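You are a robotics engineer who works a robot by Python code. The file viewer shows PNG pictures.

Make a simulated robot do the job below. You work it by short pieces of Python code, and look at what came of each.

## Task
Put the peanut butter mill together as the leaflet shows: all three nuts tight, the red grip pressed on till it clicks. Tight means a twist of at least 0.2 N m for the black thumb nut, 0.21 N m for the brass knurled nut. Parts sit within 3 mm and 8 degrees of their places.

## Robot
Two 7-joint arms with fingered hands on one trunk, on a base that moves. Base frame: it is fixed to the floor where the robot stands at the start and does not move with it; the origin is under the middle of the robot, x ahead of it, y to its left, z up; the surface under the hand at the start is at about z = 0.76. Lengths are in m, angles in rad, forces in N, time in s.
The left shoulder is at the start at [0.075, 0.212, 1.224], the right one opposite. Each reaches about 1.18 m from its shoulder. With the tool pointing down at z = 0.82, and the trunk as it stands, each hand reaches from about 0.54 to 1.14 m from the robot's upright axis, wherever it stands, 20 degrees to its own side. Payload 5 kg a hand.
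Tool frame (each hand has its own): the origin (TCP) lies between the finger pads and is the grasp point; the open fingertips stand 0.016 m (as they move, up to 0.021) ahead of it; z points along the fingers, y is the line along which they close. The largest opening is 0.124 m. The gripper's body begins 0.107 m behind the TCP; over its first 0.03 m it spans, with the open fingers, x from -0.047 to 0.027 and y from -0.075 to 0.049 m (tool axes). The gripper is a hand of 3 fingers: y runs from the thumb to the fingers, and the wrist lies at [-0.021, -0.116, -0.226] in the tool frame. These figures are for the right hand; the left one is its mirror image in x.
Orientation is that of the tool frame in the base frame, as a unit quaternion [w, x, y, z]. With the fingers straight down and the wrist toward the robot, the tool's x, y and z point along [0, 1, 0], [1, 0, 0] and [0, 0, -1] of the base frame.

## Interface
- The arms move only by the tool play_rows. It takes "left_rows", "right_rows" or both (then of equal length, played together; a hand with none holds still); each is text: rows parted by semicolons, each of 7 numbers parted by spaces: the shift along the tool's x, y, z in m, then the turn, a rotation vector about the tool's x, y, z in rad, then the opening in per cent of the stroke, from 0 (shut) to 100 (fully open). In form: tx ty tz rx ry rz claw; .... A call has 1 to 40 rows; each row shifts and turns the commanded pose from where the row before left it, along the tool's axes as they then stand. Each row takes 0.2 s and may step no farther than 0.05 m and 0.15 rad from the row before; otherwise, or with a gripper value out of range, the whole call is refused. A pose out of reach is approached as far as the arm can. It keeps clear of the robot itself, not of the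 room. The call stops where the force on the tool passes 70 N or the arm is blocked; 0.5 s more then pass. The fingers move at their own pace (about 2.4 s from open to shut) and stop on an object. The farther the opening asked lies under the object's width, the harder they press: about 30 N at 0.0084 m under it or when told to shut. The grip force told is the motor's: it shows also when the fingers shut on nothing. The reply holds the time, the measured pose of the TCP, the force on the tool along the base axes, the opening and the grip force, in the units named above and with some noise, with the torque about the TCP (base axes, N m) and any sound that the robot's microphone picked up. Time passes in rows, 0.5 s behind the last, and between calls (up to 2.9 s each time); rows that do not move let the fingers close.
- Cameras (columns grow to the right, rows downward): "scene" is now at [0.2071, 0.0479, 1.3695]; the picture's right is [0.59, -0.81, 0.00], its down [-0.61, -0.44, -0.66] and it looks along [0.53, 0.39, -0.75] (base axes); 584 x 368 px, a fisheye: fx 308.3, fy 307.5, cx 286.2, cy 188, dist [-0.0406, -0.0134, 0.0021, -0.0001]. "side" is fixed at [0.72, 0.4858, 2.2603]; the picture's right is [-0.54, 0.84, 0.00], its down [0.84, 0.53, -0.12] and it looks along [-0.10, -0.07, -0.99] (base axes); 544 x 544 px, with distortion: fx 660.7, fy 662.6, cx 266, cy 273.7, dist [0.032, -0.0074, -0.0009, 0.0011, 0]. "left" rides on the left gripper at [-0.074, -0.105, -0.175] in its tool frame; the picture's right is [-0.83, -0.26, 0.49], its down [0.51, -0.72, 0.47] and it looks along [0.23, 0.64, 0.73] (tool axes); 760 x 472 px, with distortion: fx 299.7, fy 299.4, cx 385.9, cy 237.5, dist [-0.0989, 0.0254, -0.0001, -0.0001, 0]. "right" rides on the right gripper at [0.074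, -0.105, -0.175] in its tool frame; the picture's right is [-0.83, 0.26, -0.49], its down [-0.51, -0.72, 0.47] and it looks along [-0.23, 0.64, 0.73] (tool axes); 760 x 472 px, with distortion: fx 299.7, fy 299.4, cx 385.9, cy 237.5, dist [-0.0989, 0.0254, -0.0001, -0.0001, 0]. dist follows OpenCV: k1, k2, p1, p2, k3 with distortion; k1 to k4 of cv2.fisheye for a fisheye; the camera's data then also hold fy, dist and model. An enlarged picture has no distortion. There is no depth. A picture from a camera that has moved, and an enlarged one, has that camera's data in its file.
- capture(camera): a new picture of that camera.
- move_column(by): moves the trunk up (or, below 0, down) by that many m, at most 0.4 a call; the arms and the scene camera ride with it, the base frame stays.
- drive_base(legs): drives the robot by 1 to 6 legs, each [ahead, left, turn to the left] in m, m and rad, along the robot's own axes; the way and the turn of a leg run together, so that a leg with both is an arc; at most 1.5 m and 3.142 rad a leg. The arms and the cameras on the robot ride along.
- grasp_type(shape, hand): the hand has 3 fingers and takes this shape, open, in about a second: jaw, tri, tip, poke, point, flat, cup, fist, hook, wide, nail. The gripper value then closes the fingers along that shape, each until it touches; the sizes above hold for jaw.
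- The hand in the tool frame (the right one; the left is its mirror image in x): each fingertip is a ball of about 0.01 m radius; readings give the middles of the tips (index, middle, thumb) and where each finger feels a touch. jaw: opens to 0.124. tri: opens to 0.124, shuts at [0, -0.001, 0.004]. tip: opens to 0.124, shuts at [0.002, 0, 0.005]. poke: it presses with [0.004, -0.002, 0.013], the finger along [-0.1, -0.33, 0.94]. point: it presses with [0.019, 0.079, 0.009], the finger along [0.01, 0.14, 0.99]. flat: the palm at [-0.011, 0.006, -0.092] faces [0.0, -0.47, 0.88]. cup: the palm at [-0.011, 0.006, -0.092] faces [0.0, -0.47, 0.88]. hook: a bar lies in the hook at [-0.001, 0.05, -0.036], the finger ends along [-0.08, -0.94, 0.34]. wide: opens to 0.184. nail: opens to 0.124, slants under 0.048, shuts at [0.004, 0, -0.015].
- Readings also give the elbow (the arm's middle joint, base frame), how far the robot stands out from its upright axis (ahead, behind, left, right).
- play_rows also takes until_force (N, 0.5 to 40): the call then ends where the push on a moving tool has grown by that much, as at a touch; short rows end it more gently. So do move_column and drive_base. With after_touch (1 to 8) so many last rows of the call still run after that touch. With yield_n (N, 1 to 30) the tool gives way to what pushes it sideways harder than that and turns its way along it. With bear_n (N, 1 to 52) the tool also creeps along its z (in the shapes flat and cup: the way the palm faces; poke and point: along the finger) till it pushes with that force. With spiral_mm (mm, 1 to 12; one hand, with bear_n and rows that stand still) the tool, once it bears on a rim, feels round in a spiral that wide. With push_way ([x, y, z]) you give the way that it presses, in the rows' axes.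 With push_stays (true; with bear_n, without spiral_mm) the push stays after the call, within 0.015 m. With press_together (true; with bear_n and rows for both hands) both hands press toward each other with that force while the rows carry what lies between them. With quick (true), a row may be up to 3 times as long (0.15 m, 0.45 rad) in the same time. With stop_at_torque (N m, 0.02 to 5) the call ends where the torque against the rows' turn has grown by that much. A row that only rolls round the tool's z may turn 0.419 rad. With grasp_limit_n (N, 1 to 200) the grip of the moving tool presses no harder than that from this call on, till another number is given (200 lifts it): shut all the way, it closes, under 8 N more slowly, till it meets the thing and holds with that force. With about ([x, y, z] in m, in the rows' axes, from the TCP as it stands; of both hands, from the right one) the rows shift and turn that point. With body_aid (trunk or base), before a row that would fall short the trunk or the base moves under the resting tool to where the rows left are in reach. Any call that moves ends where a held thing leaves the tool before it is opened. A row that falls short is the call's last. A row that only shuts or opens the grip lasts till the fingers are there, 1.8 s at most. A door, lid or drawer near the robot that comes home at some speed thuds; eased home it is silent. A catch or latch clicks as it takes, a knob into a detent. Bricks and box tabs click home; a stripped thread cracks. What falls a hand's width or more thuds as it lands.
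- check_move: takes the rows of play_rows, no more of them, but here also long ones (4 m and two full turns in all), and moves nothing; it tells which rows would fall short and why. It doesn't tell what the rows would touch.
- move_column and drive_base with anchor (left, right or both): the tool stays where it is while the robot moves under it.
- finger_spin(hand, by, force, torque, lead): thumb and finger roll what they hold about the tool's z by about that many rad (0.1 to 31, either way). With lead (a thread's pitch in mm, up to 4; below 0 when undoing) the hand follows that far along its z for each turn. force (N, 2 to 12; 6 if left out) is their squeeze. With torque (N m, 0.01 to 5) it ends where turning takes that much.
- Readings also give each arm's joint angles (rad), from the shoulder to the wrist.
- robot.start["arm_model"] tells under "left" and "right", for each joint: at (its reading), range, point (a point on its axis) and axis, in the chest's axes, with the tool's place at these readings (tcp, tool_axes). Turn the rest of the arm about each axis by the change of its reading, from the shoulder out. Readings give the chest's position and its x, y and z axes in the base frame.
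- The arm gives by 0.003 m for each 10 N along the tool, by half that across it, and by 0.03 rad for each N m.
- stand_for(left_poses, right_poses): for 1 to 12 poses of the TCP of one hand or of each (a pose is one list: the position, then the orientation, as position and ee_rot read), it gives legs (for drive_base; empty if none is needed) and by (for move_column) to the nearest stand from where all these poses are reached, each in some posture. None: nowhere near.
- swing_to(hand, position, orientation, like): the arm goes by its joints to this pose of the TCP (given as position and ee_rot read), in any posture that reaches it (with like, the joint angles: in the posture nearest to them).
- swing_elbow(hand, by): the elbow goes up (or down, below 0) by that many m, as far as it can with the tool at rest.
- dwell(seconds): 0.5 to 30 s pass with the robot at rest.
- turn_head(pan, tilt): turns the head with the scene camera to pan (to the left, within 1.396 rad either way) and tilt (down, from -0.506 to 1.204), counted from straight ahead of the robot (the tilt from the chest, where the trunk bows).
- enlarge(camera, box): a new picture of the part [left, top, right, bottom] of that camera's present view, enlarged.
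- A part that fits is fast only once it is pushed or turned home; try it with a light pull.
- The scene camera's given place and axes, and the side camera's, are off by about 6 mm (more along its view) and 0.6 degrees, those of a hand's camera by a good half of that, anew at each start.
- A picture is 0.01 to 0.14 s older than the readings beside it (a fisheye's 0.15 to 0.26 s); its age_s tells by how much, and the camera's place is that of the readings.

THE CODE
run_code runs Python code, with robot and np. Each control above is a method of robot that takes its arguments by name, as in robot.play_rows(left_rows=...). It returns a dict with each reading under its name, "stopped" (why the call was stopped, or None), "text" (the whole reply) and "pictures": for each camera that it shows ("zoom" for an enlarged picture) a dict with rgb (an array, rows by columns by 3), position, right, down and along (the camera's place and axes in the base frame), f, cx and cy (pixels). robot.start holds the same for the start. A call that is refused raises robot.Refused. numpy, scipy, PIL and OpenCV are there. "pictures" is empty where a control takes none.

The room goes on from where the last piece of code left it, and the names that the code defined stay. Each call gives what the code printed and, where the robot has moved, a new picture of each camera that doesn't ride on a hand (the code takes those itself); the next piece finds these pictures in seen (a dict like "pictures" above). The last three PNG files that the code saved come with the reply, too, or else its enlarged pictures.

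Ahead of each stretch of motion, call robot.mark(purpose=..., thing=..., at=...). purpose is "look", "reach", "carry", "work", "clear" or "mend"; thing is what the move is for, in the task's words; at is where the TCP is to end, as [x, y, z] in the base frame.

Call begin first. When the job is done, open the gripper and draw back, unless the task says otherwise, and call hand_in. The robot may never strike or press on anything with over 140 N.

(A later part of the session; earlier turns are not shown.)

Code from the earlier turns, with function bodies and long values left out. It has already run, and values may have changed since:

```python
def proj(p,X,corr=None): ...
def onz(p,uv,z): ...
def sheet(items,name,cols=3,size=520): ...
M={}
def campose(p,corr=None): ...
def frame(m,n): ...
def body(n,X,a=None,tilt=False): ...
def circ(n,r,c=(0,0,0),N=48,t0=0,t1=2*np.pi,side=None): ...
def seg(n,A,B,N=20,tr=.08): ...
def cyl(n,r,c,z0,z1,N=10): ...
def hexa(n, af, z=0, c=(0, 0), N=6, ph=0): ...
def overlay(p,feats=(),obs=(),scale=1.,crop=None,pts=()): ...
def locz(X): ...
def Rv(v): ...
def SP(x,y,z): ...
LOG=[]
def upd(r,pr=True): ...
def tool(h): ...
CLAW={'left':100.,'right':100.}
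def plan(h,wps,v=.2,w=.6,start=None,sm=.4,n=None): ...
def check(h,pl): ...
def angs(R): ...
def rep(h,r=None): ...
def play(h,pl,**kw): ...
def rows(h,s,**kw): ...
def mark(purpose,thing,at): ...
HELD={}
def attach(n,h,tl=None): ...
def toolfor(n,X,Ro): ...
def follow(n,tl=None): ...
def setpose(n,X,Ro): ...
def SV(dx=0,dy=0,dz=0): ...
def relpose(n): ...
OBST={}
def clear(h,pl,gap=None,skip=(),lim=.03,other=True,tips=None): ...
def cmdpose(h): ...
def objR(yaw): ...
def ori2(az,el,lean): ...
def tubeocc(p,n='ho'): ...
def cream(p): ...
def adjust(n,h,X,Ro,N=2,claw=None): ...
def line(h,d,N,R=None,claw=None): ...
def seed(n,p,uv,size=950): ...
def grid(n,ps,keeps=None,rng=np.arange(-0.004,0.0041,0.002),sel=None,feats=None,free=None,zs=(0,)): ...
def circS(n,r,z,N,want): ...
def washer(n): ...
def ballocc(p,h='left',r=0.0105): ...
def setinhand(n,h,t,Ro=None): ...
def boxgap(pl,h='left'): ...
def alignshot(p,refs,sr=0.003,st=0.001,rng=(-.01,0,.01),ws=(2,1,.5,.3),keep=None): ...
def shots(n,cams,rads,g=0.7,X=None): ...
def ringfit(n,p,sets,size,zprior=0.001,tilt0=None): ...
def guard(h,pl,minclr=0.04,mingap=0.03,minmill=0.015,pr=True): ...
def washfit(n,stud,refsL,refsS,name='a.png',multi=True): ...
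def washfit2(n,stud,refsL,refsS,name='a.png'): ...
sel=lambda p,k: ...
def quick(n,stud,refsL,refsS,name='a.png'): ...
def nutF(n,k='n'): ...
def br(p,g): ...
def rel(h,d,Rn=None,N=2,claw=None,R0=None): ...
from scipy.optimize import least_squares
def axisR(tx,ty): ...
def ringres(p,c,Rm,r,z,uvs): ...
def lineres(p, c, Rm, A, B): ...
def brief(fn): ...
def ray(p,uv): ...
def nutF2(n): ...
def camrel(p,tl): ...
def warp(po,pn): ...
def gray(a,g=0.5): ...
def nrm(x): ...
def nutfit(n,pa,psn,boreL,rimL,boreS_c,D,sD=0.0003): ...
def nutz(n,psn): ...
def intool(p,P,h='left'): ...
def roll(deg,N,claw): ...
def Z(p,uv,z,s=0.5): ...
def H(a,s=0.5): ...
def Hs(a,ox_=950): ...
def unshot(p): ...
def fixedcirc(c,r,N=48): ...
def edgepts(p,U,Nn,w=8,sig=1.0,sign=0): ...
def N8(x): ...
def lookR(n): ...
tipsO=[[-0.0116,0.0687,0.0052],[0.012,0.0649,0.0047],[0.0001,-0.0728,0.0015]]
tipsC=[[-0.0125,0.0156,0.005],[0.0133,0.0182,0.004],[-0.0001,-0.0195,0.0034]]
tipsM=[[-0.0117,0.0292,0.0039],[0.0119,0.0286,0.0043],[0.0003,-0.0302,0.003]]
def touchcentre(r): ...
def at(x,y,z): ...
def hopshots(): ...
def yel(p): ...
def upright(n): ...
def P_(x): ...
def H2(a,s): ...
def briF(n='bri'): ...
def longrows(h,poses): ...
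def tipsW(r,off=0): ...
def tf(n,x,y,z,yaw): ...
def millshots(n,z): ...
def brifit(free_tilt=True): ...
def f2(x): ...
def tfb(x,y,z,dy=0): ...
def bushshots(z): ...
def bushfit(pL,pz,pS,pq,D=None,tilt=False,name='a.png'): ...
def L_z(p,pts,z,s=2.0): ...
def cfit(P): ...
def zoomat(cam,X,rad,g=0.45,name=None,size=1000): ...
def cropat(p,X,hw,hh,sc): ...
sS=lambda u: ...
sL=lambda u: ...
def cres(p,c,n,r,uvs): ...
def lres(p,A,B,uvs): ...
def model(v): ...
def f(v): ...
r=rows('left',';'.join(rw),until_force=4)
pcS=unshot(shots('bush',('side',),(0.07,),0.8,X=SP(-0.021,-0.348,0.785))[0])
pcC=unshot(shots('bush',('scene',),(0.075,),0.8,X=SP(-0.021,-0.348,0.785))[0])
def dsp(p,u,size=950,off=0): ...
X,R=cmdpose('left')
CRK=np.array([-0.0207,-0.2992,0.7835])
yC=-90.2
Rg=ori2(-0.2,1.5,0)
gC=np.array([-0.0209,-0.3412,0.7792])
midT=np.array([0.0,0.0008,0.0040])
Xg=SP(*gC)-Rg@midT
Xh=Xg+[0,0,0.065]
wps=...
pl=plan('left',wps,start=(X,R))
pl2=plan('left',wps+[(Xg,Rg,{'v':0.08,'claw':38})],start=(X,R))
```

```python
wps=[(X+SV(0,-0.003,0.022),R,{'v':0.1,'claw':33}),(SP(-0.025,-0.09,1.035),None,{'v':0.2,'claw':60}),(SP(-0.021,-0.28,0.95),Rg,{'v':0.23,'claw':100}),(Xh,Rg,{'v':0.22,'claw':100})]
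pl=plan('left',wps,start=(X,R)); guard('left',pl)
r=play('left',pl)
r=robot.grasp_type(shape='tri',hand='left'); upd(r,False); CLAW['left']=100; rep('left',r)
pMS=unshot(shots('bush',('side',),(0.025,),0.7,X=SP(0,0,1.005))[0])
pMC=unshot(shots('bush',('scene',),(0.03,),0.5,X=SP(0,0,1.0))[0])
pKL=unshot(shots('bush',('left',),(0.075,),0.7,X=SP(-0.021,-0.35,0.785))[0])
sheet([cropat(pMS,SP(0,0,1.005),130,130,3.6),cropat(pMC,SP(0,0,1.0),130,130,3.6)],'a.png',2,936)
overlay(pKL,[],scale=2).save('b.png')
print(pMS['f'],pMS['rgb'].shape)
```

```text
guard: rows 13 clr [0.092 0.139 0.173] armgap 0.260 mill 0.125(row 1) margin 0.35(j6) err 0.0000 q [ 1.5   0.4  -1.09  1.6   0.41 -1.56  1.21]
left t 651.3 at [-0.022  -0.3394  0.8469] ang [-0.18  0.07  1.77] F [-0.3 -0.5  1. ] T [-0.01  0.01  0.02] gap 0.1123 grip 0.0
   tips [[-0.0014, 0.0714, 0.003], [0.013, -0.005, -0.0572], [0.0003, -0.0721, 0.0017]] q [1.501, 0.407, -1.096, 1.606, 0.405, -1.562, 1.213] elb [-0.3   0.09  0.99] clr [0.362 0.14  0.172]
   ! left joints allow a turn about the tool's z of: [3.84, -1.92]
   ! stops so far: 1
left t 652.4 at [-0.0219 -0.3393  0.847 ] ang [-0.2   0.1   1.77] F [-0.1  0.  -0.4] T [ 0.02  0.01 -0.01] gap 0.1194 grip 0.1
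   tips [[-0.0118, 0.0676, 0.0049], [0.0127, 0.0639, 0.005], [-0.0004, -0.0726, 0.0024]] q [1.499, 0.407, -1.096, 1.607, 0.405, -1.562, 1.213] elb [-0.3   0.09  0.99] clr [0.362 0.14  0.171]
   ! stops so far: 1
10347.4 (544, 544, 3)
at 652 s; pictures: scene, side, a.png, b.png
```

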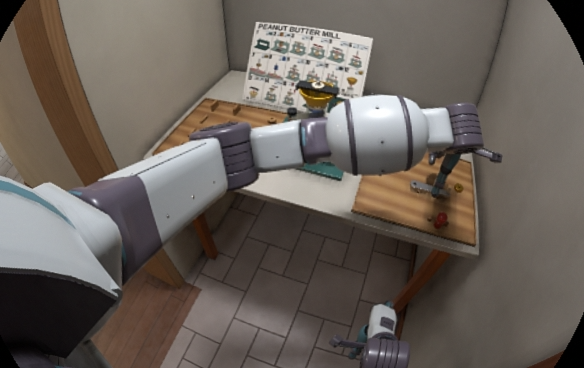

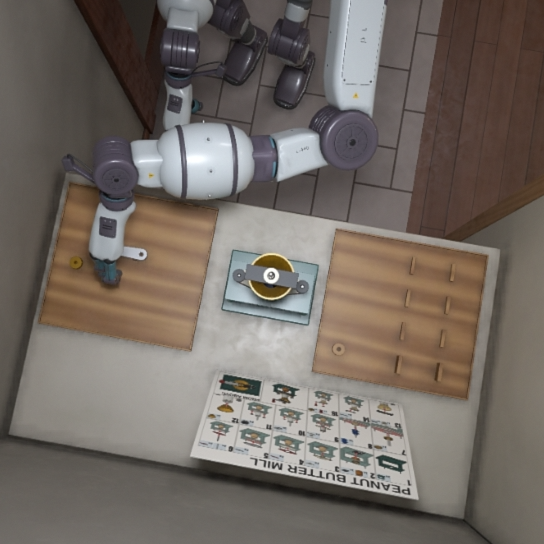

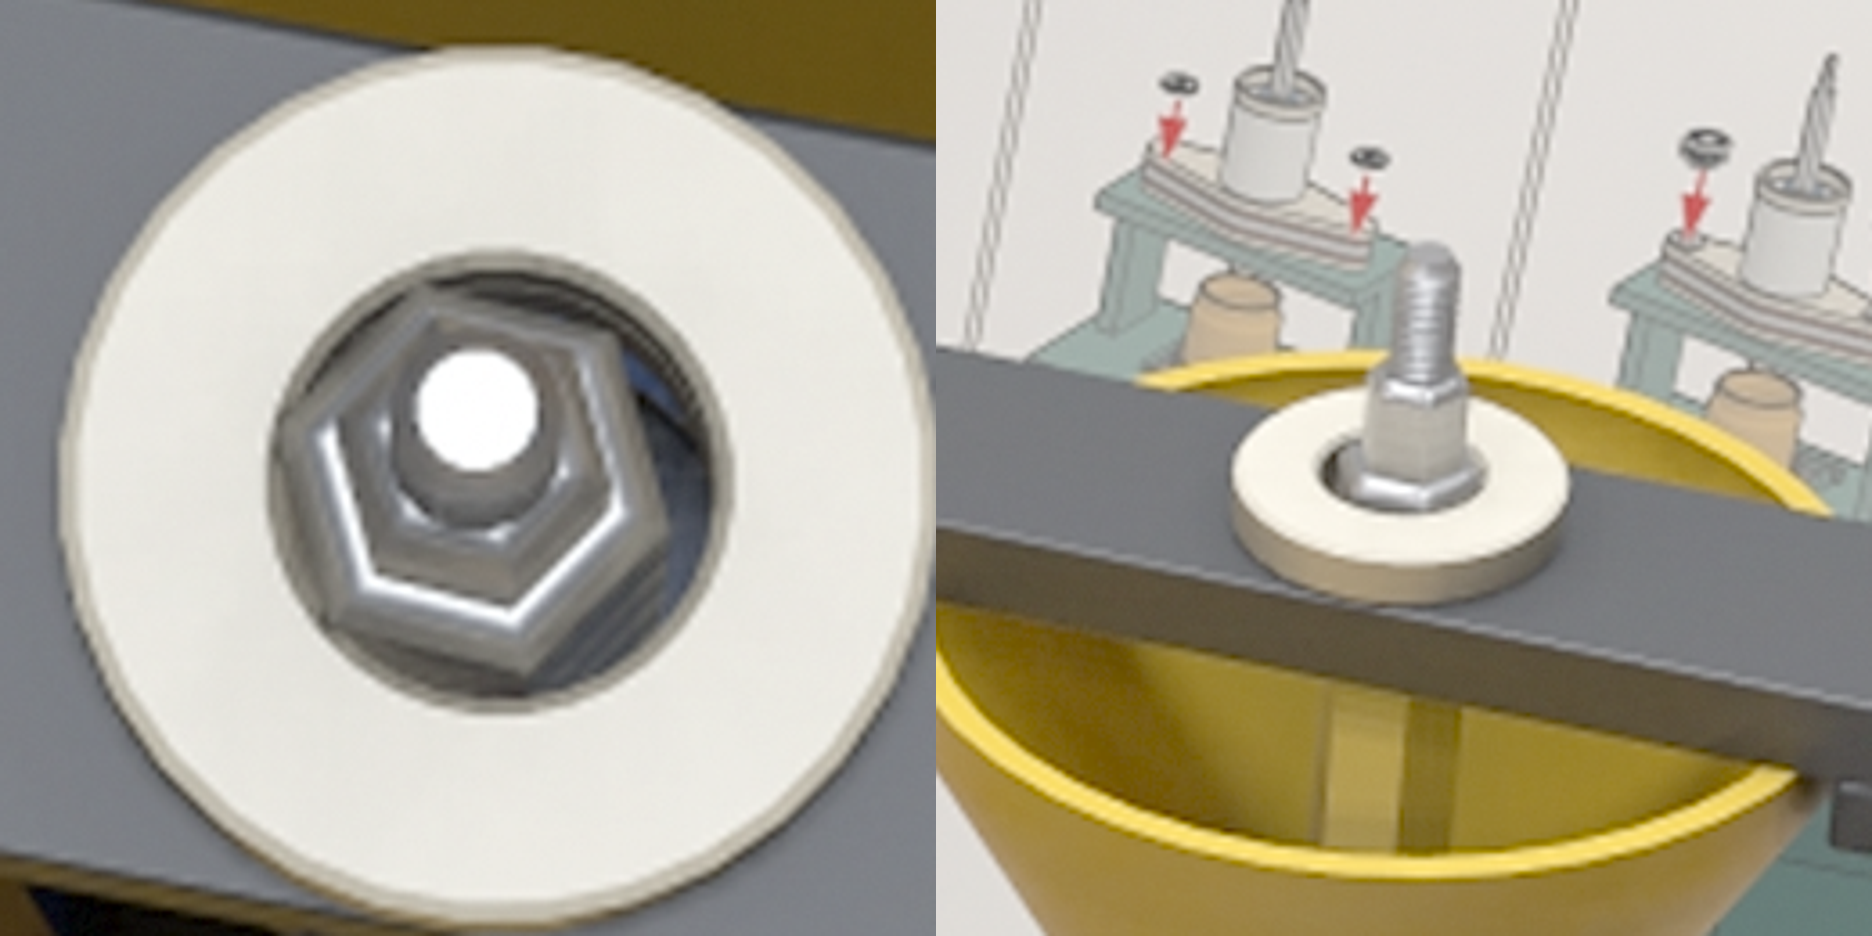

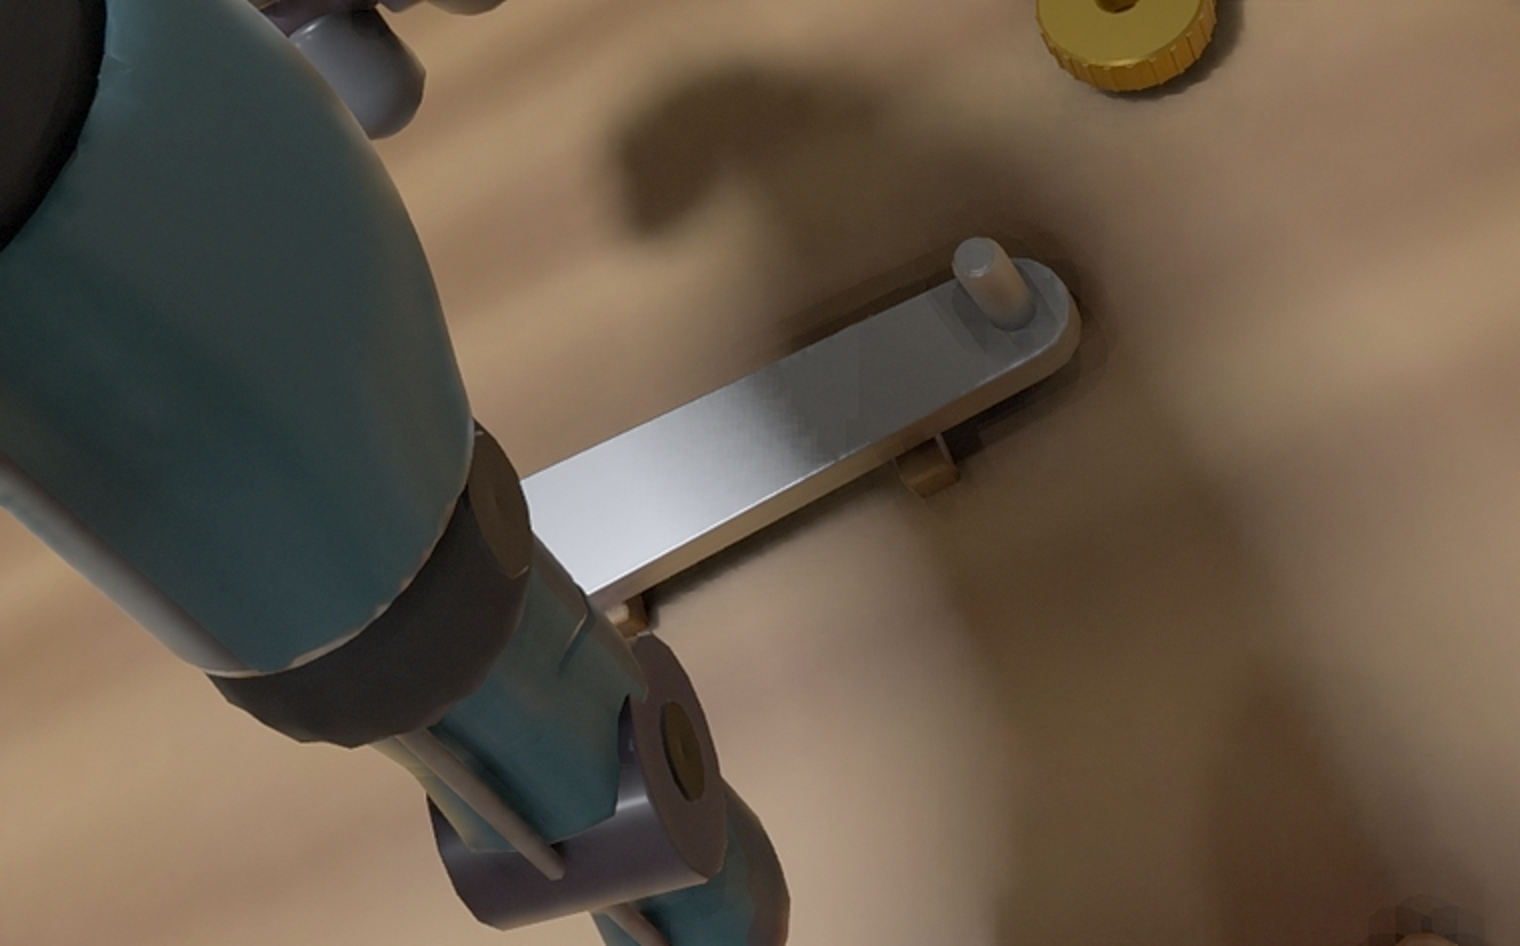

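```python
def uncrop(p,X,hw,hh,sc,off=0):
    u=np.ravel(proj(p,X)); o=np.array([int(u[0]-hw),int(u[1]-hh)])
    return lambda d:o+(np.array([d[0]-off,d[1]],float)+0.5)/sc-0.5
uS_=uncrop(pMS,SP(0,0,1.005),130,130,3.6)
Hh=np.array([locz(onz(pMS,uS_(u),1.002)) for u in [(425,285),(617,330),(668,520),(527,675),(330,622),(278,430)]]); c=Hh.mean(0)
an=np.degrees(np.arctan2(*(Hh-c)[:,1::-1].T)); print('big hex',c,np.linalg.norm(Hh-c,axis=1),an%60)
print('tip',locz(onz(pMS,uS_((477,409)),1.0216)),'bore',locz(onz(pMS,uS_((501,481)),0.9995)),'flange',locz(onz(pMS,uS_((500,485)),0.9995)))
uC_=uncrop(pMC,SP(0,0,1.0),130,130,3.6,936)
for nm_,u,xy in (('flange near top',(1410,563),(-0.0156,-0.004)),('flange near bottom',(1408,602),(-0.0156,-0.004)),('tip',(1431,249),(-0.001,-0.001)),('small hex top near corner',(1428,400),(-0.0055,-0.003)),('shoulder near',(1426,485),(-0.0066,-0.004)),('bridge near edge',(1400,608),(-0.0151,-0.003))):
    C=locz(campose(pMC)[1]); Pq=locz(onz(pMC,uC_(u),1.0)); dd=Pq-C; t=(xy[0]-C[0])/dd[0]; print(nm_,C+t*dd)
body('crk',SP(*CRK),0.0,True); setpose('crk',SP(*CRK),objR(yC)); relpose('crk')
hw0,hw1,LC_,TC=0.0127,0.0087,0.1001,0.0085
print(type(seg('crk',(0,hw0,0),(LC_,hw1,0))))
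crkF=[seg('crk',(0,hw0,0),(LC_,hw1,0),30),seg('crk',(0,-hw0,0),(LC_,-hw1,0),30),circ('crk',hw1,(LC_,0,0),16,-1.5,1.5),circ('crk',hw0,(0,0,0),16,1.6,4.7),circ('crk',0.003,(LC_,0,0.0205),12),cyl('crk',0.004,(LC_,0),0.002,0.018),hexa('crk',0.0099,0),seg('crk',(0,-hw0,-TC),(LC_,-hw1,-TC),30)]
fl_=lambda F:[g for f in F for g in (f if isinstance(f,list) else [f])]
crkF=fl_(crkF)
sheet([overlay(pKL,crkF),overlay(pcS,crkF),overlay(pcC,crkF)],'a.png',2,950)
```

```text
big hex [-0.0002  0.0001  1.002 ] [0.0068 0.007  0.0067 0.007  0.007  0.0069] [24.4185 26.1527 27.5679 24.9824 25.5193 26.6325]
tip [-0.0002  0.      1.0216] bore [-0.0005  0.0009  0.9995] flange [-0.0003  0.0009  0.9995]
flange near top [-0.0156 -0.0049  1.0004]
flange near bottom [-0.0156 -0.0051  0.9966]
tip [-0.001  -0.0007  1.0217]
small hex top near corner [-0.0055 -0.0028  1.0102]
shoulder near [-0.0066 -0.0035  1.0028]
bridge near edge [-0.0151 -0.0043  0.9956]
crk at [-0.0207 -0.2992  0.7835] yaw -90.20 top leans (x,y) deg [0. 0.]
<class 'function'>
at 652 s; pictures: a.png
```

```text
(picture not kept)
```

```python
X,R=cmdpose('left')
Xg2=Xg+SV(-0.0012,0,-0.0005)
pl=plan('left',[(Xg2+[0,0,0.02],Rg,{'v':0.05,'claw':36}),(Xg2+[0,0,0.006],Rg,{'v':0.05,'claw':36})],start=(X,R))
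r=play('left',pl)
r=rows('left',';'.join(rel('left',np.array([0,0,-0.006]),None,2,36)+['0 0 0 0 0 0 36']*2),until_force=3)
pKL=unshot(shots('crk',('left',),(0.06,),0.7,X=SP(-0.021,-0.355,0.785))[0])
pKC=unshot(shots('crk',('scene',),(0.07,),0.7,X=SP(-0.021,-0.345,0.785))[0])
tw=tipsW(r); print(tw)
sheet([overlay(pKL,crkF),overlay(pKC,crkF)],'a.png',2,950)
```

```text
left t 654.5 at [-0.0231 -0.3403  0.7864] ang [-0.16  0.24  1.32] F [ 0.4  0.1 -0.8] T [ 0.01 -0.01 -0.02] gap 0.0447 grip 0.1
   tips [[-0.012, 0.0312, 0.0051], [0.0109, 0.0308, 0.006], [-0.0008, -0.0344, 0.0048]] q [1.443, 0.398, -1.126, 1.553, 0.361, -1.48, 1.237] elb [-0.31  0.09  0.97] clr [0.363 0.139 0.133]
   ! left joints allow a turn about the tool's z of: [3.142, -2.094]
   ! stops so far: 1
left t 655.7 at [-0.0238 -0.3404  0.7832] ang [-0.11  0.19  1.18] F [-0.1 -0.1  0.2] T [0.02 0.04 0.02] gap 0.0446 grip 0.1
   tips [[-0.0122, 0.0323, 0.0053], [0.0123, 0.0321, 0.0051], [0.0007, -0.0331, 0.0034]] q [1.438, 0.396, -1.126, 1.55, 0.358, -1.475, 1.237] elb [-0.31  0.09  0.97] clr [0.363 0.138 0.131]
   ! left_mean force: [-0.16, 0.62, 1.65]
   ! right_mean force: [0.31, -0.05, -0.25]
   ! left joints allow a turn about the tool's z of: [3.142, -2.094]
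   ! stops so far: 1
   ! stopped in row 4 (left hand): the force on the tool changed by as much as was asked; the commanded pose now lies on the row's line, as far along as the tool got
[array([ 0.0085, -0.3527,  0.7787]), array([ 0.0084, -0.3282,  0.7788]), array([-0.0569, -0.3396,  0.7792])]
at 656 s; pictures: scene, side, a.png
```

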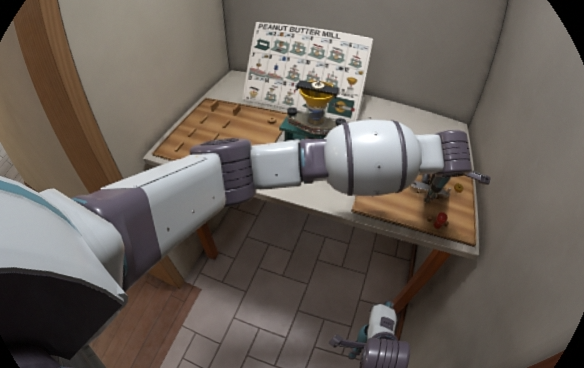

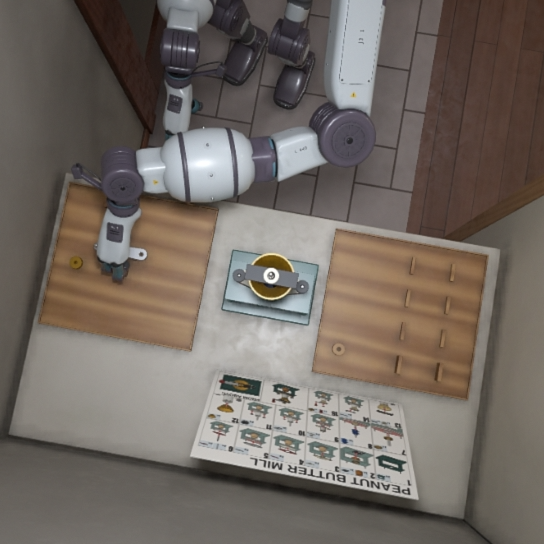

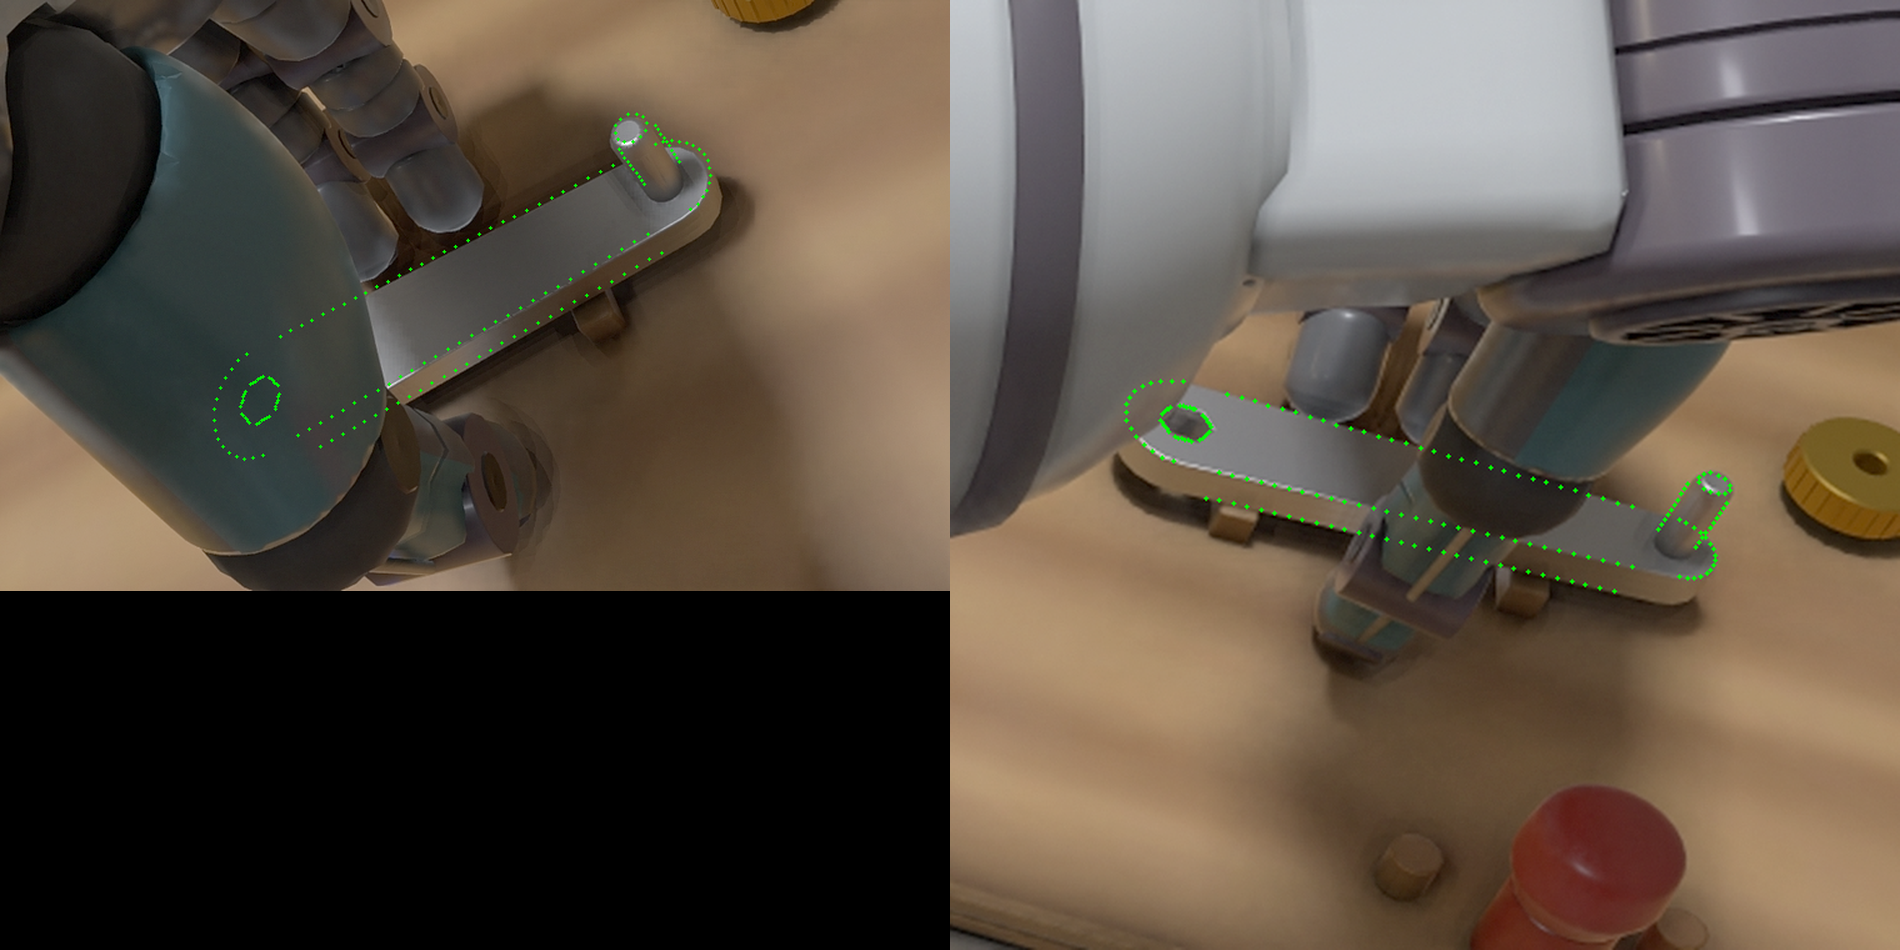

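```python
rw=rel('left',SV(0.0018,0,0.0007),None,1,26)+['0 0 0 0 0 0 0']*2
r=rows('left',';'.join(rw),grasp_limit_n=18); CLAW['left']=0
print(tipsW(r))
mark('carry','crank',SP(0,-0.042,1.012))
r=rows('left',';'.join(rel('left',np.array([0,0,0.03]),None,3,0)+['0 0 0 0 0 0 0']*2))
Xn_,Rn_=tool('left')
setpose('crk',SP(CRK[0],CRK[1],CRK[2]+0.03),objR(yC))
pKL=unshot(shots('crk',('left',),(0.05,),0.7,X=SP(-0.021,-0.365,0.815))[0])
pKC=unshot(shots('crk',('scene',),(0.07,),0.7,X=SP(-0.021,-0.345,0.815))[0])
pKS=unshot(shots('crk',('side',),(0.07,),0.7,X=SP(-0.021,-0.345,0.815))[0])
sheet([overlay(pKL,crkF),overlay(pKC,crkF),overlay(pKS,crkF)],'a.png',2,950)
```

```text
left t 657.7 at [-0.0211 -0.3403  0.7843] ang [-0.15  0.15  1.35] F [0.1 0.4 0.4] T [ 0.01 -0.05  0.01] gap 0.0165 grip 18.1
   tips [[-0.0131, 0.0172, 0.0047], [0.012, 0.0166, 0.0047], [-0.0013, -0.0209, 0.0026]] q [1.44, 0.398, -1.124, 1.546, 0.358, -1.473, 1.234] elb [-0.31  0.09  0.97] clr [0.363 0.14  0.131]
   ! left_mean force: [0.42, 0.0, -0.1]
   ! left_touch: [[-0.0116, 0.01, 0.0054], [0.012, 0.0097, 0.005], [-0.0003, -0.0124, 0.003]]
   ! right_mean force: [-0.42, -0.12, 0.43]
   ! left joints allow a turn about the tool's z of: [3.142, -2.094]
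   ! stops so far: 1
[array([-0.0038, -0.3535,  0.7801]), array([-0.0043, -0.3284,  0.78  ]), array([-0.0419, -0.3416,  0.7812])]
left t 658.7 at [-0.0209 -0.3415  0.8117] ang [-0.15  0.2   1.28] F [ 0.8  0.3 -1.8] T [ 0.02 -0.01  0.01] gap 0.0162 grip 18.4
   tips [[-0.0129, 0.0159, 0.0046], [0.012, 0.0166, 0.0047], [-0.0012, -0.0202, 0.0043]] q [1.461, 0.396, -1.101, 1.573, 0.377, -1.518, 1.218] elb [-0.31  0.08  0.98] clr [0.365 0.138 0.148]
   ! left_mean force: [0.14, -0.27, -1.27]
   ! left_touch: [[-0.012, 0.0083, 0.0051], [0.012, 0.0097, 0.0046], [-0.0004, -0.0131, 0.004]]
   ! right_mean force: [0.12, -0.41, -0.22]
   ! left joints allow a turn about the tool's z of: [3.665, -0.873]
   ! stops so far: 1
at 659 s; pictures: scene, side, a.png
```

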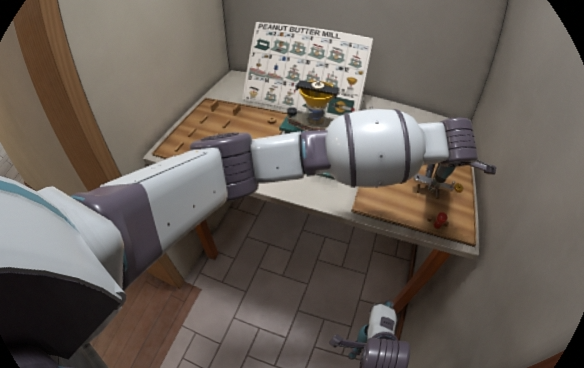

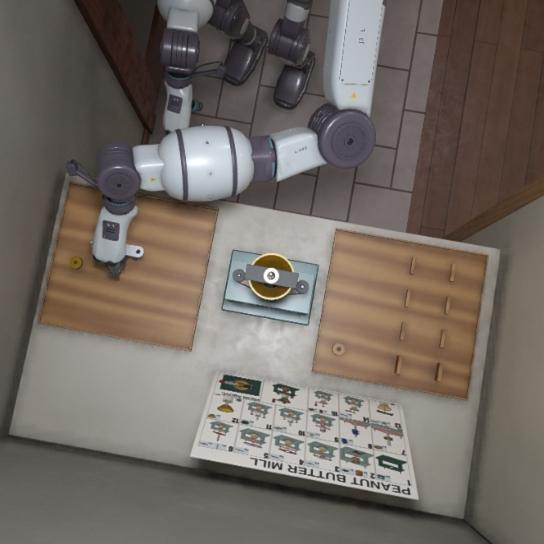

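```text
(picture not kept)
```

```python
keepS=lambda p,k: True
hexF=fl_([hexa('crk',0.0099,0)]); 
def crkfit(obs,init=None,prior=(1.5,1.5),off=('left',),pr=True):
    """obs: list of (pic,kind,uvs). pose of the crank + small image offsets for listed cameras"""
    R0_,X0_=frame(M,'crk'); pics_=[]
    for o in obs:
        if not any(o[0] is q for q in pics_): pics_.append(o[0])
    def pose(v): return R0_@Rv(np.radians(v[3:6])),X0_+v[:3]*1e-3
    def f(v):
        Rb,Xb=pose(v); Wb=lambda a:Xb+Rb@np.array(a,float); out=[]
        for p,kind,uvs in obs:
            i=[q is p for q in pics_].index(True); k=p['f']/np.linalg.norm(campose(p)[1]-Xb)*1e-3
            d=v[6+2*i:8+2*i]*k; uvs=[np.array(u)+d for u in uvs]
            if kind=='pin': e=np.ravel(proj(p,Wb((LC_,0,0.0205))))-uvs[0]
            elif kind=='hex': e=(np.ravel(proj(p,Wb((0,0,0))))-np.mean(uvs,0))*1.5
            elif kind=='near': e=lres(p,Wb((0,-hw0,0)),Wb((LC_,-hw1,0)),uvs)
            elif kind=='far': e=lres(p,Wb((0,hw0,0)),Wb((LC_,hw1,0)),uvs)
            elif kind=='nearb': e=lres(p,Wb((0,-hw0,-TC)),Wb((LC_,-hw1,-TC)),uvs)
            elif kind=='pinend': e=cres(p,Wb((LC_,0,0)),Rb[:,2],hw1,uvs)
            elif kind=='hub': e=cres(p,Wb((0,0,0)),Rb[:,2],hw0,uvs)
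            elif kind=='pinbase': e=cres(p,Wb((LC_,0,0)),Rb[:,2],0.0041,uvs)
            else: e=np.ravel(proj(p,kind))-uvs[0]
            out.append(np.ravel(e)/k/0.2)
        for i,p in enumerate(pics_): out.append(v[6+2*i:8+2*i]/p.get('sig',1.0))
        out.append(v[3:6]/8)
        return np.concatenate(out)
    s=least_squares(f,np.zeros(6+2*len(pics_))); Rb,Xb=pose(s.x); setpose('crk',Xb,Rb)
    if pr: print(s.x.round(2),'res',(f(s.x)*0.2).round(1)); relpose('crk')
    return s
pKL['sig']=1.5; pKC['sig']=1.0; pKS['sig']=0.2
dl_=lambda us:[dsp(pKL,u) for u in us]; dc_=lambda us:[dsp(pKC,u,950,950) for u in us]; ds_=lambda us:[dsp(pKS,(u[0],u[1]-950)) for u in us]
obs=[(pKL,'pin',dl_([(620,135)])),(pKL,'near',dl_([(440,376),(560,308),(680,240)])),(pKL,'far',dl_([(320,323),(480,241),(595,183)])),(pKL,'nearb',dl_([(455,394),(580,324),(700,256)])),(pKL,'pinend',dl_([(680,153),(705,168),(715,195),(705,223)])),(pKL,'pinbase',dl_([(660,216),(678,208),(683,190)])),
(pKC,'pin',dc_([(1724,487)])),(pKC,'hex',dc_([(1184,434)])),(pKC,'near',dc_([(1180,477),(1340,511),(1520,551),(1680,586)])),(pKC,'far',dc_([(1230,406),(1400,452),(1620,511)])),(pKC,'nearb',dc_([(1180,506),(1300,531),(1640,606)])),
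(pKS,'pin',ds_([(90,1316)])),(pKS,'hex',ds_([(773,1419),(810,1425),(823,1461),(798,1490),(761,1484),(748,1450)])),(pKS,'near',ds_([(615,1347),(790,1371)])),(pKS,'far',ds_([(610,1503),(765,1537)])),(pKS,'hub',ds_([(869,1455),(850,1400),(845,1515)]))]
s=crkfit(obs)
attach('crk','left'); print(HELD['crk'])
sheet([overlay(pKL,crkF),overlay(pKC,crkF),overlay(pKS,crkF)],'a.png',3,640)
```

```text
[-0.5  -2.98 -4.36 -0.35 -0.01  0.36  2.26  0.45 -0.03  2.52  0.12  0.28] res [ 0.1  0.3 -0.1  0.1  0.3  0.1  0.1  0.3 -0.5 -0.3 -0.2 -0.2 -0.2  0.4  0.7 -0.4 -0.2 -0.4  1.1  0.7 -0.8  0.1  0.4  0.1  0.2  0.2 -0.1  0.   0.   0.2 -0.2 -0.2  0.2  0.3 -0.1  0.  -0.  -0.1  0.1
  0.1 -0.2 -0.1  0.1  0.3  0.1 -0.   0.5  0.1  0.3 -0.  -0.   0. ]
crk at [-0.0223 -0.3017  0.8091] yaw -89.84 top leans (x,y) deg [0.35 0.01]
('left', array([[-1.    ,  0.0055, -0.0033],
       [ 0.0054,  0.9996,  0.0285],
       [ 0.0035,  0.0285, -0.9996]]), array([ 0.0397, -0.0015,  0.0024]))
at 659 s; pictures: a.png
```

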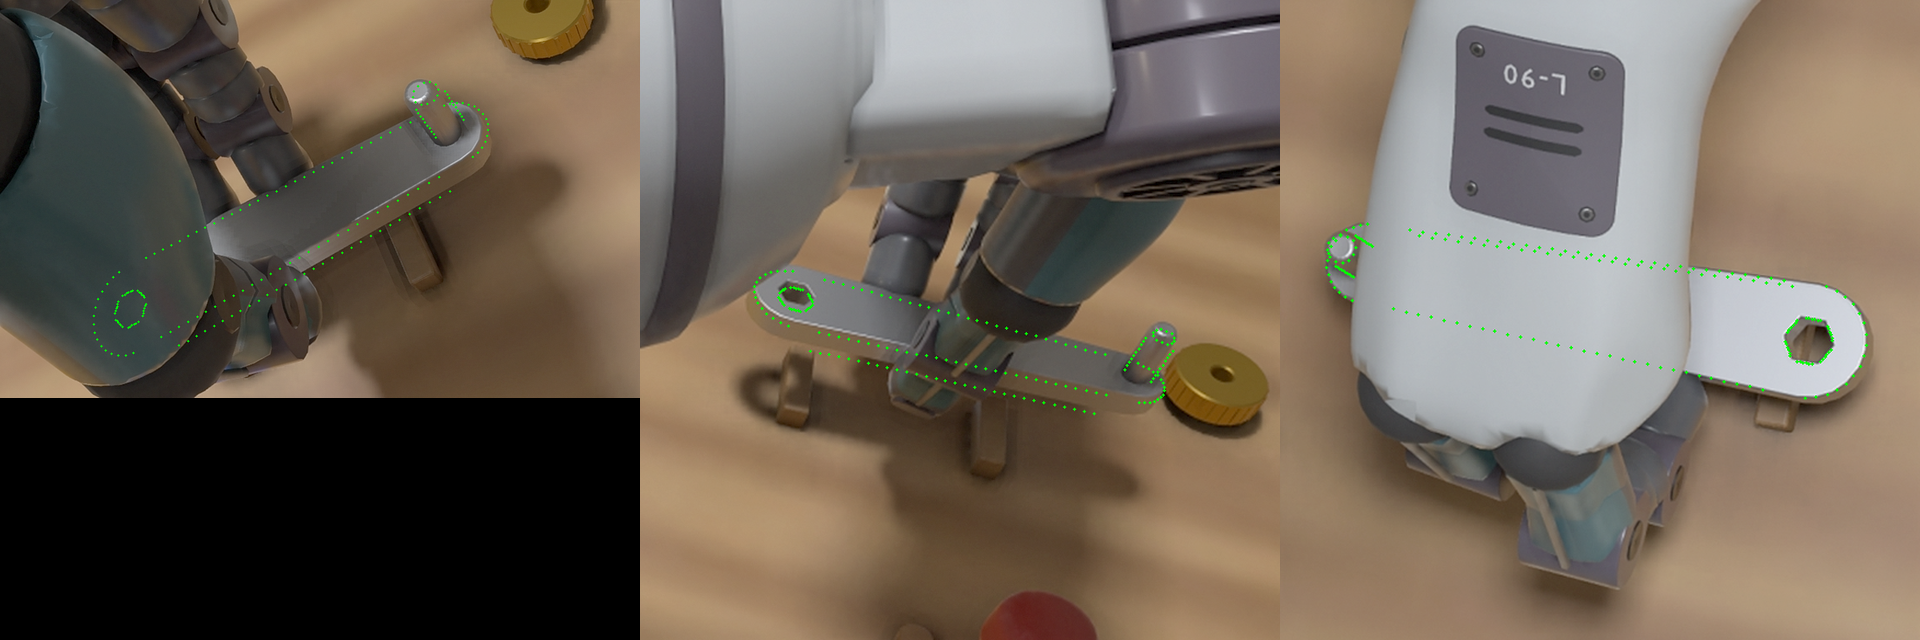

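```python
h_,Ro_,t_=HELD['crk']; HELD['crk']=(h_,Ro_,np.array([0.0405,-0.0015,0.0008]))
OBST.pop('crank',None); OBST.pop('pin',None)
Xt,Rt=toolfor('crk',SP(-0.0002,0.0,1.036),objR(-93.5)); print(locz(Xt),angs(Rt))
X,R=cmdpose('left')
wps=[(SP(-0.022,-0.31,0.90),None,{'v':0.2}),(SP(-0.012,-0.19,1.04),Rt,{'v':0.22}),(Xt+SV(0,-0.03,0.016),Rt,{'v':0.18}),(Xt,Rt,{'v':0.06}),(Xt,Rt,{'t':0.3})]
pl=plan('left',wps,start=(X,R)); guard('left',pl); clear('left',pl,gap=0.017); check('left',pl)
for a in pl[1]: print(locz(a[0]+a[1]@HELD['crk'][2]))
```

```text
[-0.0014 -0.0405  1.037 ] [-3.8109  0.1889  1.6337]
guard: rows 17 clr [0.13  0.143 0.155] armgap 0.248 mill 0.129(row 2) margin 0.31(j6) err 0.0000 q [ 1.53  0.94 -0.77  1.89  0.82 -1.57  0.87]
clear: shaft 17.7 mm (row 17), briOn 25.5 mm (row 16)
sim rows 17 q [ 1.53  0.94 -0.77  1.89  0.82 -1.57  0.87] minmargin [1.35 0.81 1.47 0.62 2.04 0.31 1.79] elb [-0.35  0.33  1.09] clr [0.13  0.143 0.155]
every row is in reach
left fingertips at the last pose, as now bent (base frame): [[0.63, 0.368, 1.033], [0.623, 0.392, 1.033], [0.591, 0.367, 1.033]]
[-0.0228 -0.2969  0.822 ]
[-0.023  -0.2875  0.8485]
[-0.0229 -0.2733  0.8839]
[-0.0215 -0.2527  0.9175]
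[-0.0188 -0.2262  0.9495]
[-0.016  -0.199   0.9813]
[-0.0131 -0.1717  1.0127]
[-0.0102 -0.1423  1.0347]
[-0.0073 -0.1099  1.0433]
[-0.0043 -0.0764  1.047 ]
[-0.0017 -0.0454  1.0497]
[-0.0003 -0.025   1.0484]
[-0.0002 -0.0141  1.0435]
[-0.0002 -0.0051  1.0387]
[-0.0002 -0.0005  1.0363]
[-0.0002  0.      1.036 ]
[-0.0002  0.      1.036 ]
at 659 s; pictures: scene, side
```

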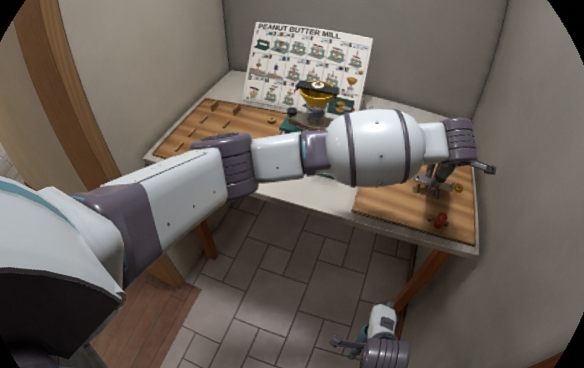

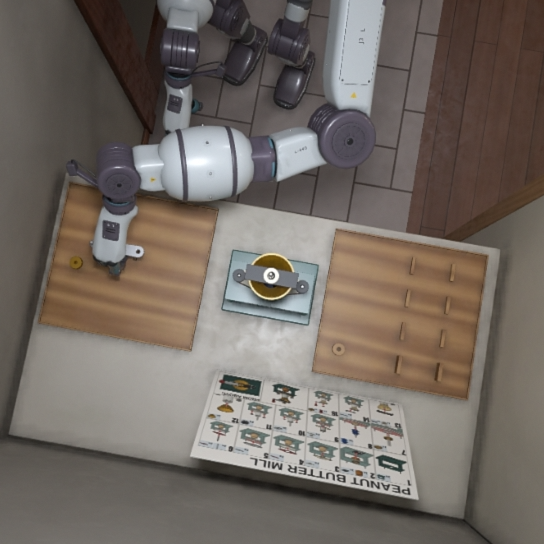

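```python
r=play('left',pl); follow('crk'); relpose('crk')
def crkshots(z):
    pL=unshot(shots('crk',('left',),(0.065,),0.6,X=SP(0,-0.05,z-0.012))[0])
    pC=unshot(shots('crk',('scene',),(0.07,),0.6,X=SP(0,-0.04,z-0.01))[0])
    pS=unshot(shots('crk',('side',),(0.07,),0.6,X=SP(0,-0.04,z))[0])
    pc=unshot(shots('crk',('scene',),(0.03,),0.6,X=SP(0,0,z-0.01))[0])
    return pL,pC,pS,pc
pKL,pKC,pKS,pKc=crkshots(1.036)
sheet([overlay(pKL,crkF),overlay(pKC,crkF),overlay(pKS,crkF),cropat(pKc,SP(0,0,1.025),95,95,5)],'a.png',2,950)
```

```text
left t 662.3 at [-0.0017 -0.0414  1.0363] ang [-3.6   0.41  1.55] F [-0.5  0.2 -2.2] T [-0.02 -0.02 -0.01] gap 0.0162 grip 17.8
   tips [[-0.0129, 0.0159, 0.0046], [0.012, 0.0166, 0.0047], [-0.0012, -0.0202, 0.0043]] q [1.536, 0.942, -0.782, 1.895, 0.826, -1.566, 0.88] elb [-0.35  0.33  1.09] clr [0.128 0.447 0.303]
   ! left_touch: [[-0.0119, 0.009, 0.0044], [0.0115, 0.0098, 0.0052], [-0.0001, -0.0135, 0.0036]]
   ! left joints allow a turn about the tool's z of: [3.665, -2.269]
   ! stops so far: 1
crk at [-0.0006 -0.0009  1.0351] yaw -93.30 top leans (x,y) deg [0.1  0.21]
at 662 s; pictures: scene, side, a.png
```

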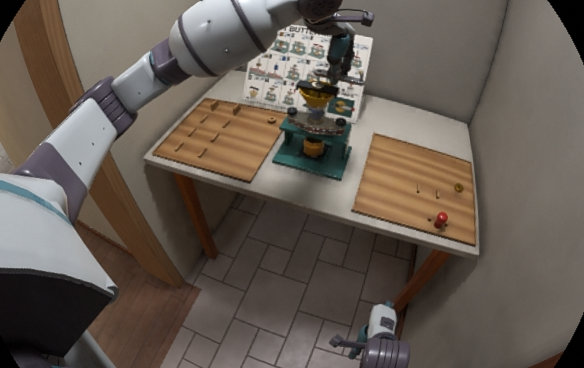

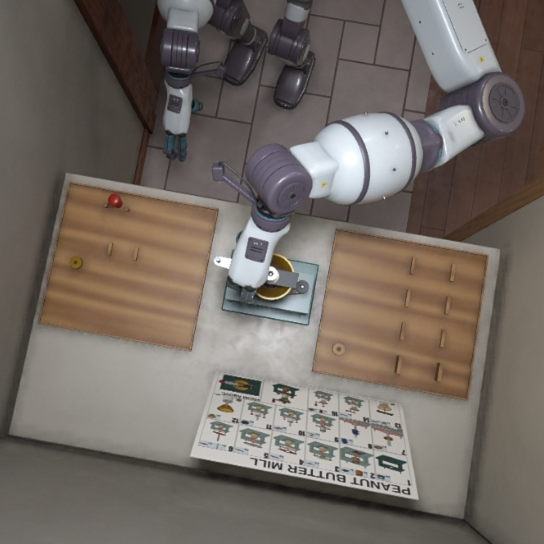

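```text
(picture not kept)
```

```python
pZ=unshot(shots('crk',('side',),(0.02,),0.9,X=SP(0,0,1.03))[0])
overlay(pZ,[],scale=2).save('a.png')
print(pZ['f'])
```

```text
10347.4
at 662 s; pictures: a.png
```

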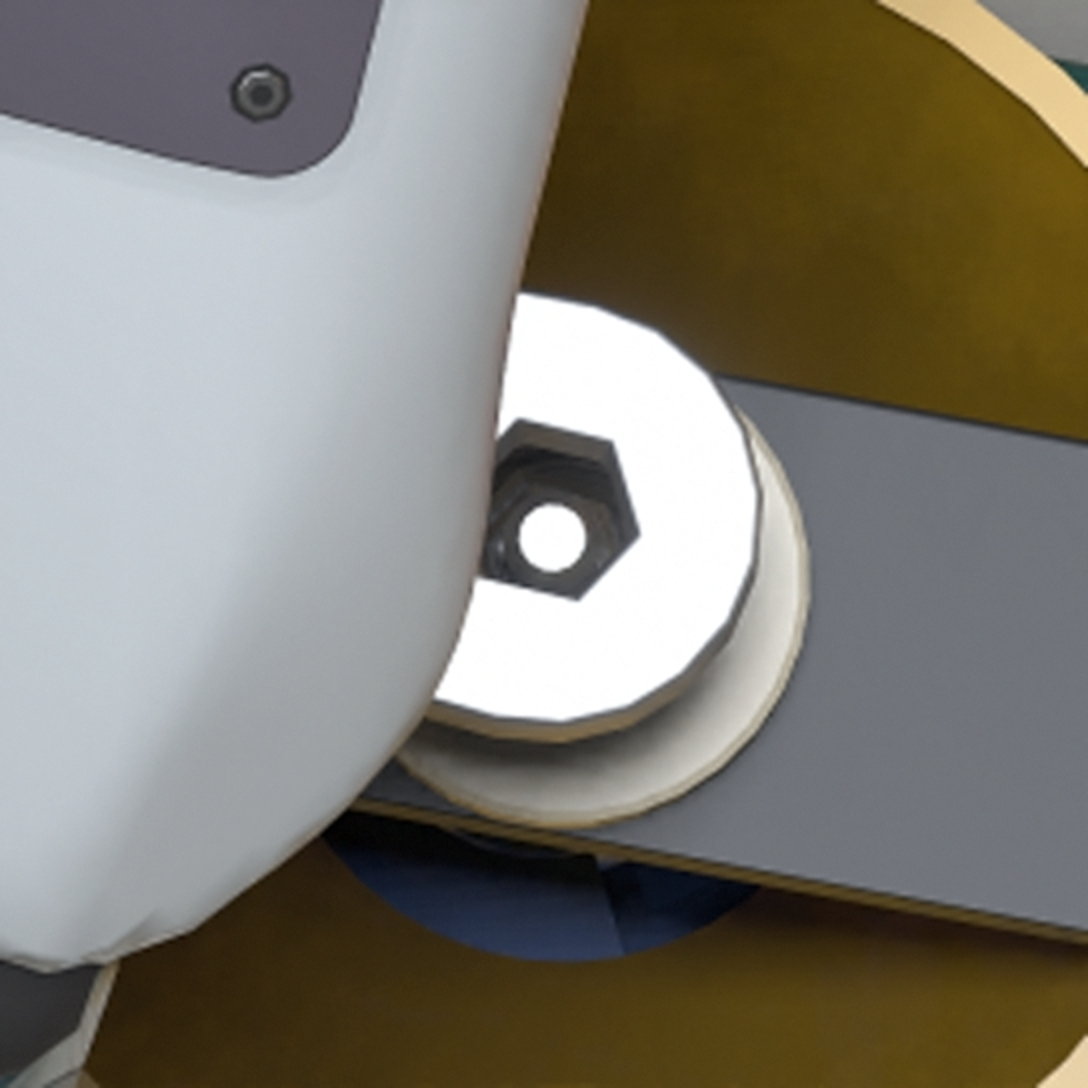

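```python
for z in (1.035,1.0365):
    Hh=L_z(pZ,[(517,418),(613,439),(641,533),(578,602)],z); c=(Hh[0]+Hh[3])/2
    print(z,c,np.linalg.norm(Hh-c,axis=1),np.degrees(np.arctan2(*(Hh-c)[:,1::-1].T))%60)
print('tip',L_z(pZ,[(552,537)],1.0216))
pKL['sig']=2; pKC['sig']=0.7; pKS['sig']=0.1; pZ['sig']=0.1; pKc['sig']=0.7
uc=uncrop(pKc,SP(0,0,1.025),95,95,5,950)
z2_=lambda us:[np.array(u)/2-0.25 for u in us]
obs=[(pKL,'pin',dl_([(627,104)])),(pKL,'near',dl_([(490,300),(600,237),(680,191)])),(pKL,'far',dl_([(500,198),(560,167),(610,141)])),(pKL,'pinend',dl_([(680,120),(700,133),(707,158),(697,180)])),
(pKC,'pin',dc_([(1750,408)])),(pKC,'near',dc_([(1200,449),(1300,462),(1550,509),(1720,540)])),(pKC,'nearb',dc_([(1220,487),(1320,504),(1560,552),(1720,583)])),
(pKc,'hex',[uc((1460,1240-950))]),
(pKS,'pin',ds_([(78,1281)])),(pZ,'hex',z2_([(517,418),(578,602)]))]
s=crkfit(obs)
print('tip in scene', [locz(campose(pKc)[1]+(lambda d:d*(( -0.0002-locz(campose(pKc)[1])[0])/SV(1,0,0).dot(d)))(onz(pKc,uc((1438,1500-950)),1.0)-campose(pKc)[1]))])
```

```text
1.035 [-0.0002 -0.0003  1.035 ] [0.0058 0.0058 0.0057 0.0058] [28.3659 27.6317 26.2356 28.3659]
1.0365 [-0.     -0.0003  1.0365] [0.0058 0.0058 0.0057 0.0058] [28.3659 27.6317 26.2356 28.3659]
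tip [[-0.0002  0.      1.0216]]
[ 0.5   0.79  2.39  1.05 -0.05 -0.21 -1.85 -1.58 -0.75 -0.5  -0.66 -0.04 -0.01 -0.04 -0.03  0.  ] res [ 0.5  0.7  0.1  0.2  0.2 -0.2 -0.2 -0.3 -0.3 -0.2  0.3  0.6 -0.  -0.1  1.2  0.1  0.3  0.3 -0.6 -0.9 -0.3 -0.1 -0.  -0.  -0.  -0.1 -0.1  0.  -0.2 -0.2 -0.2 -0.1 -0.2 -0.  -0.  -0.1 -0.1  0.   0.
 -0.  -0. ]
crk at [ 0.0001 -0.0004  1.0375] yaw -93.50 top leans (x,y) deg [-0.94  0.33]
tip in scene [array([-0.0002, -0.0011,  1.0208])]
at 662 s; pictures: none, as the robot has not moved
```

```python
attach('crk','left')
rw=rel('left',SV(0,0.0003,-0.014),None,3,0)+rel('left',SV(0,0,-0.015),None,5,0)
r=rows('left',';'.join(rw),until_force=3.5)
follow('crk'); relpose('crk')
pKL,pKC,pKS,pKc=crkshots(1.015)
pZ=unshot(shots('crk',('side',),(0.02,),0.9,X=SP(0,0,1.012))[0])
sheet([overlay(pKL,crkF),overlay(pKC,crkF),overlay(pZ,[]),cropat(pKc,SP(0,0,1.008),95,95,5)],'a.png',2,950)
```

```text
left t 664.7 at [-0.0027 -0.0399  1.0108] ang [-3.68  0.35  1.65] F [ 0.5 -0.  -0.3] T [ 0.02 -0.01 -0.02] gap 0.0164 grip 18.2
   tips [[-0.0129, 0.0159, 0.0046], [0.012, 0.0166, 0.0047], [-0.0018, -0.0201, 0.0036]] q [1.492, 0.951, -0.785, 1.899, 0.799, -1.527, 0.888] elb [-0.36  0.33  1.08] clr [0.125 0.45  0.297]
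   ! left_touch: [[-0.0125, 0.0092, 0.0047], [0.0133, 0.0106, 0.0063], [0.0004, -0.0131, 0.0035]]
   ! left joints allow a turn about the tool's z of: [3.665, -2.094]
   ! stops so far: 1
   ! stopped in row 8 (left hand): the force on the tool changed by as much as was asked; the commanded pose now lies on the row's line, as far along as the tool got
crk at [-0.0008  0.0012  1.012 ] yaw -93.58 top leans (x,y) deg [-1.05  0.28]
at 665 s; pictures: scene, side, a.png
```

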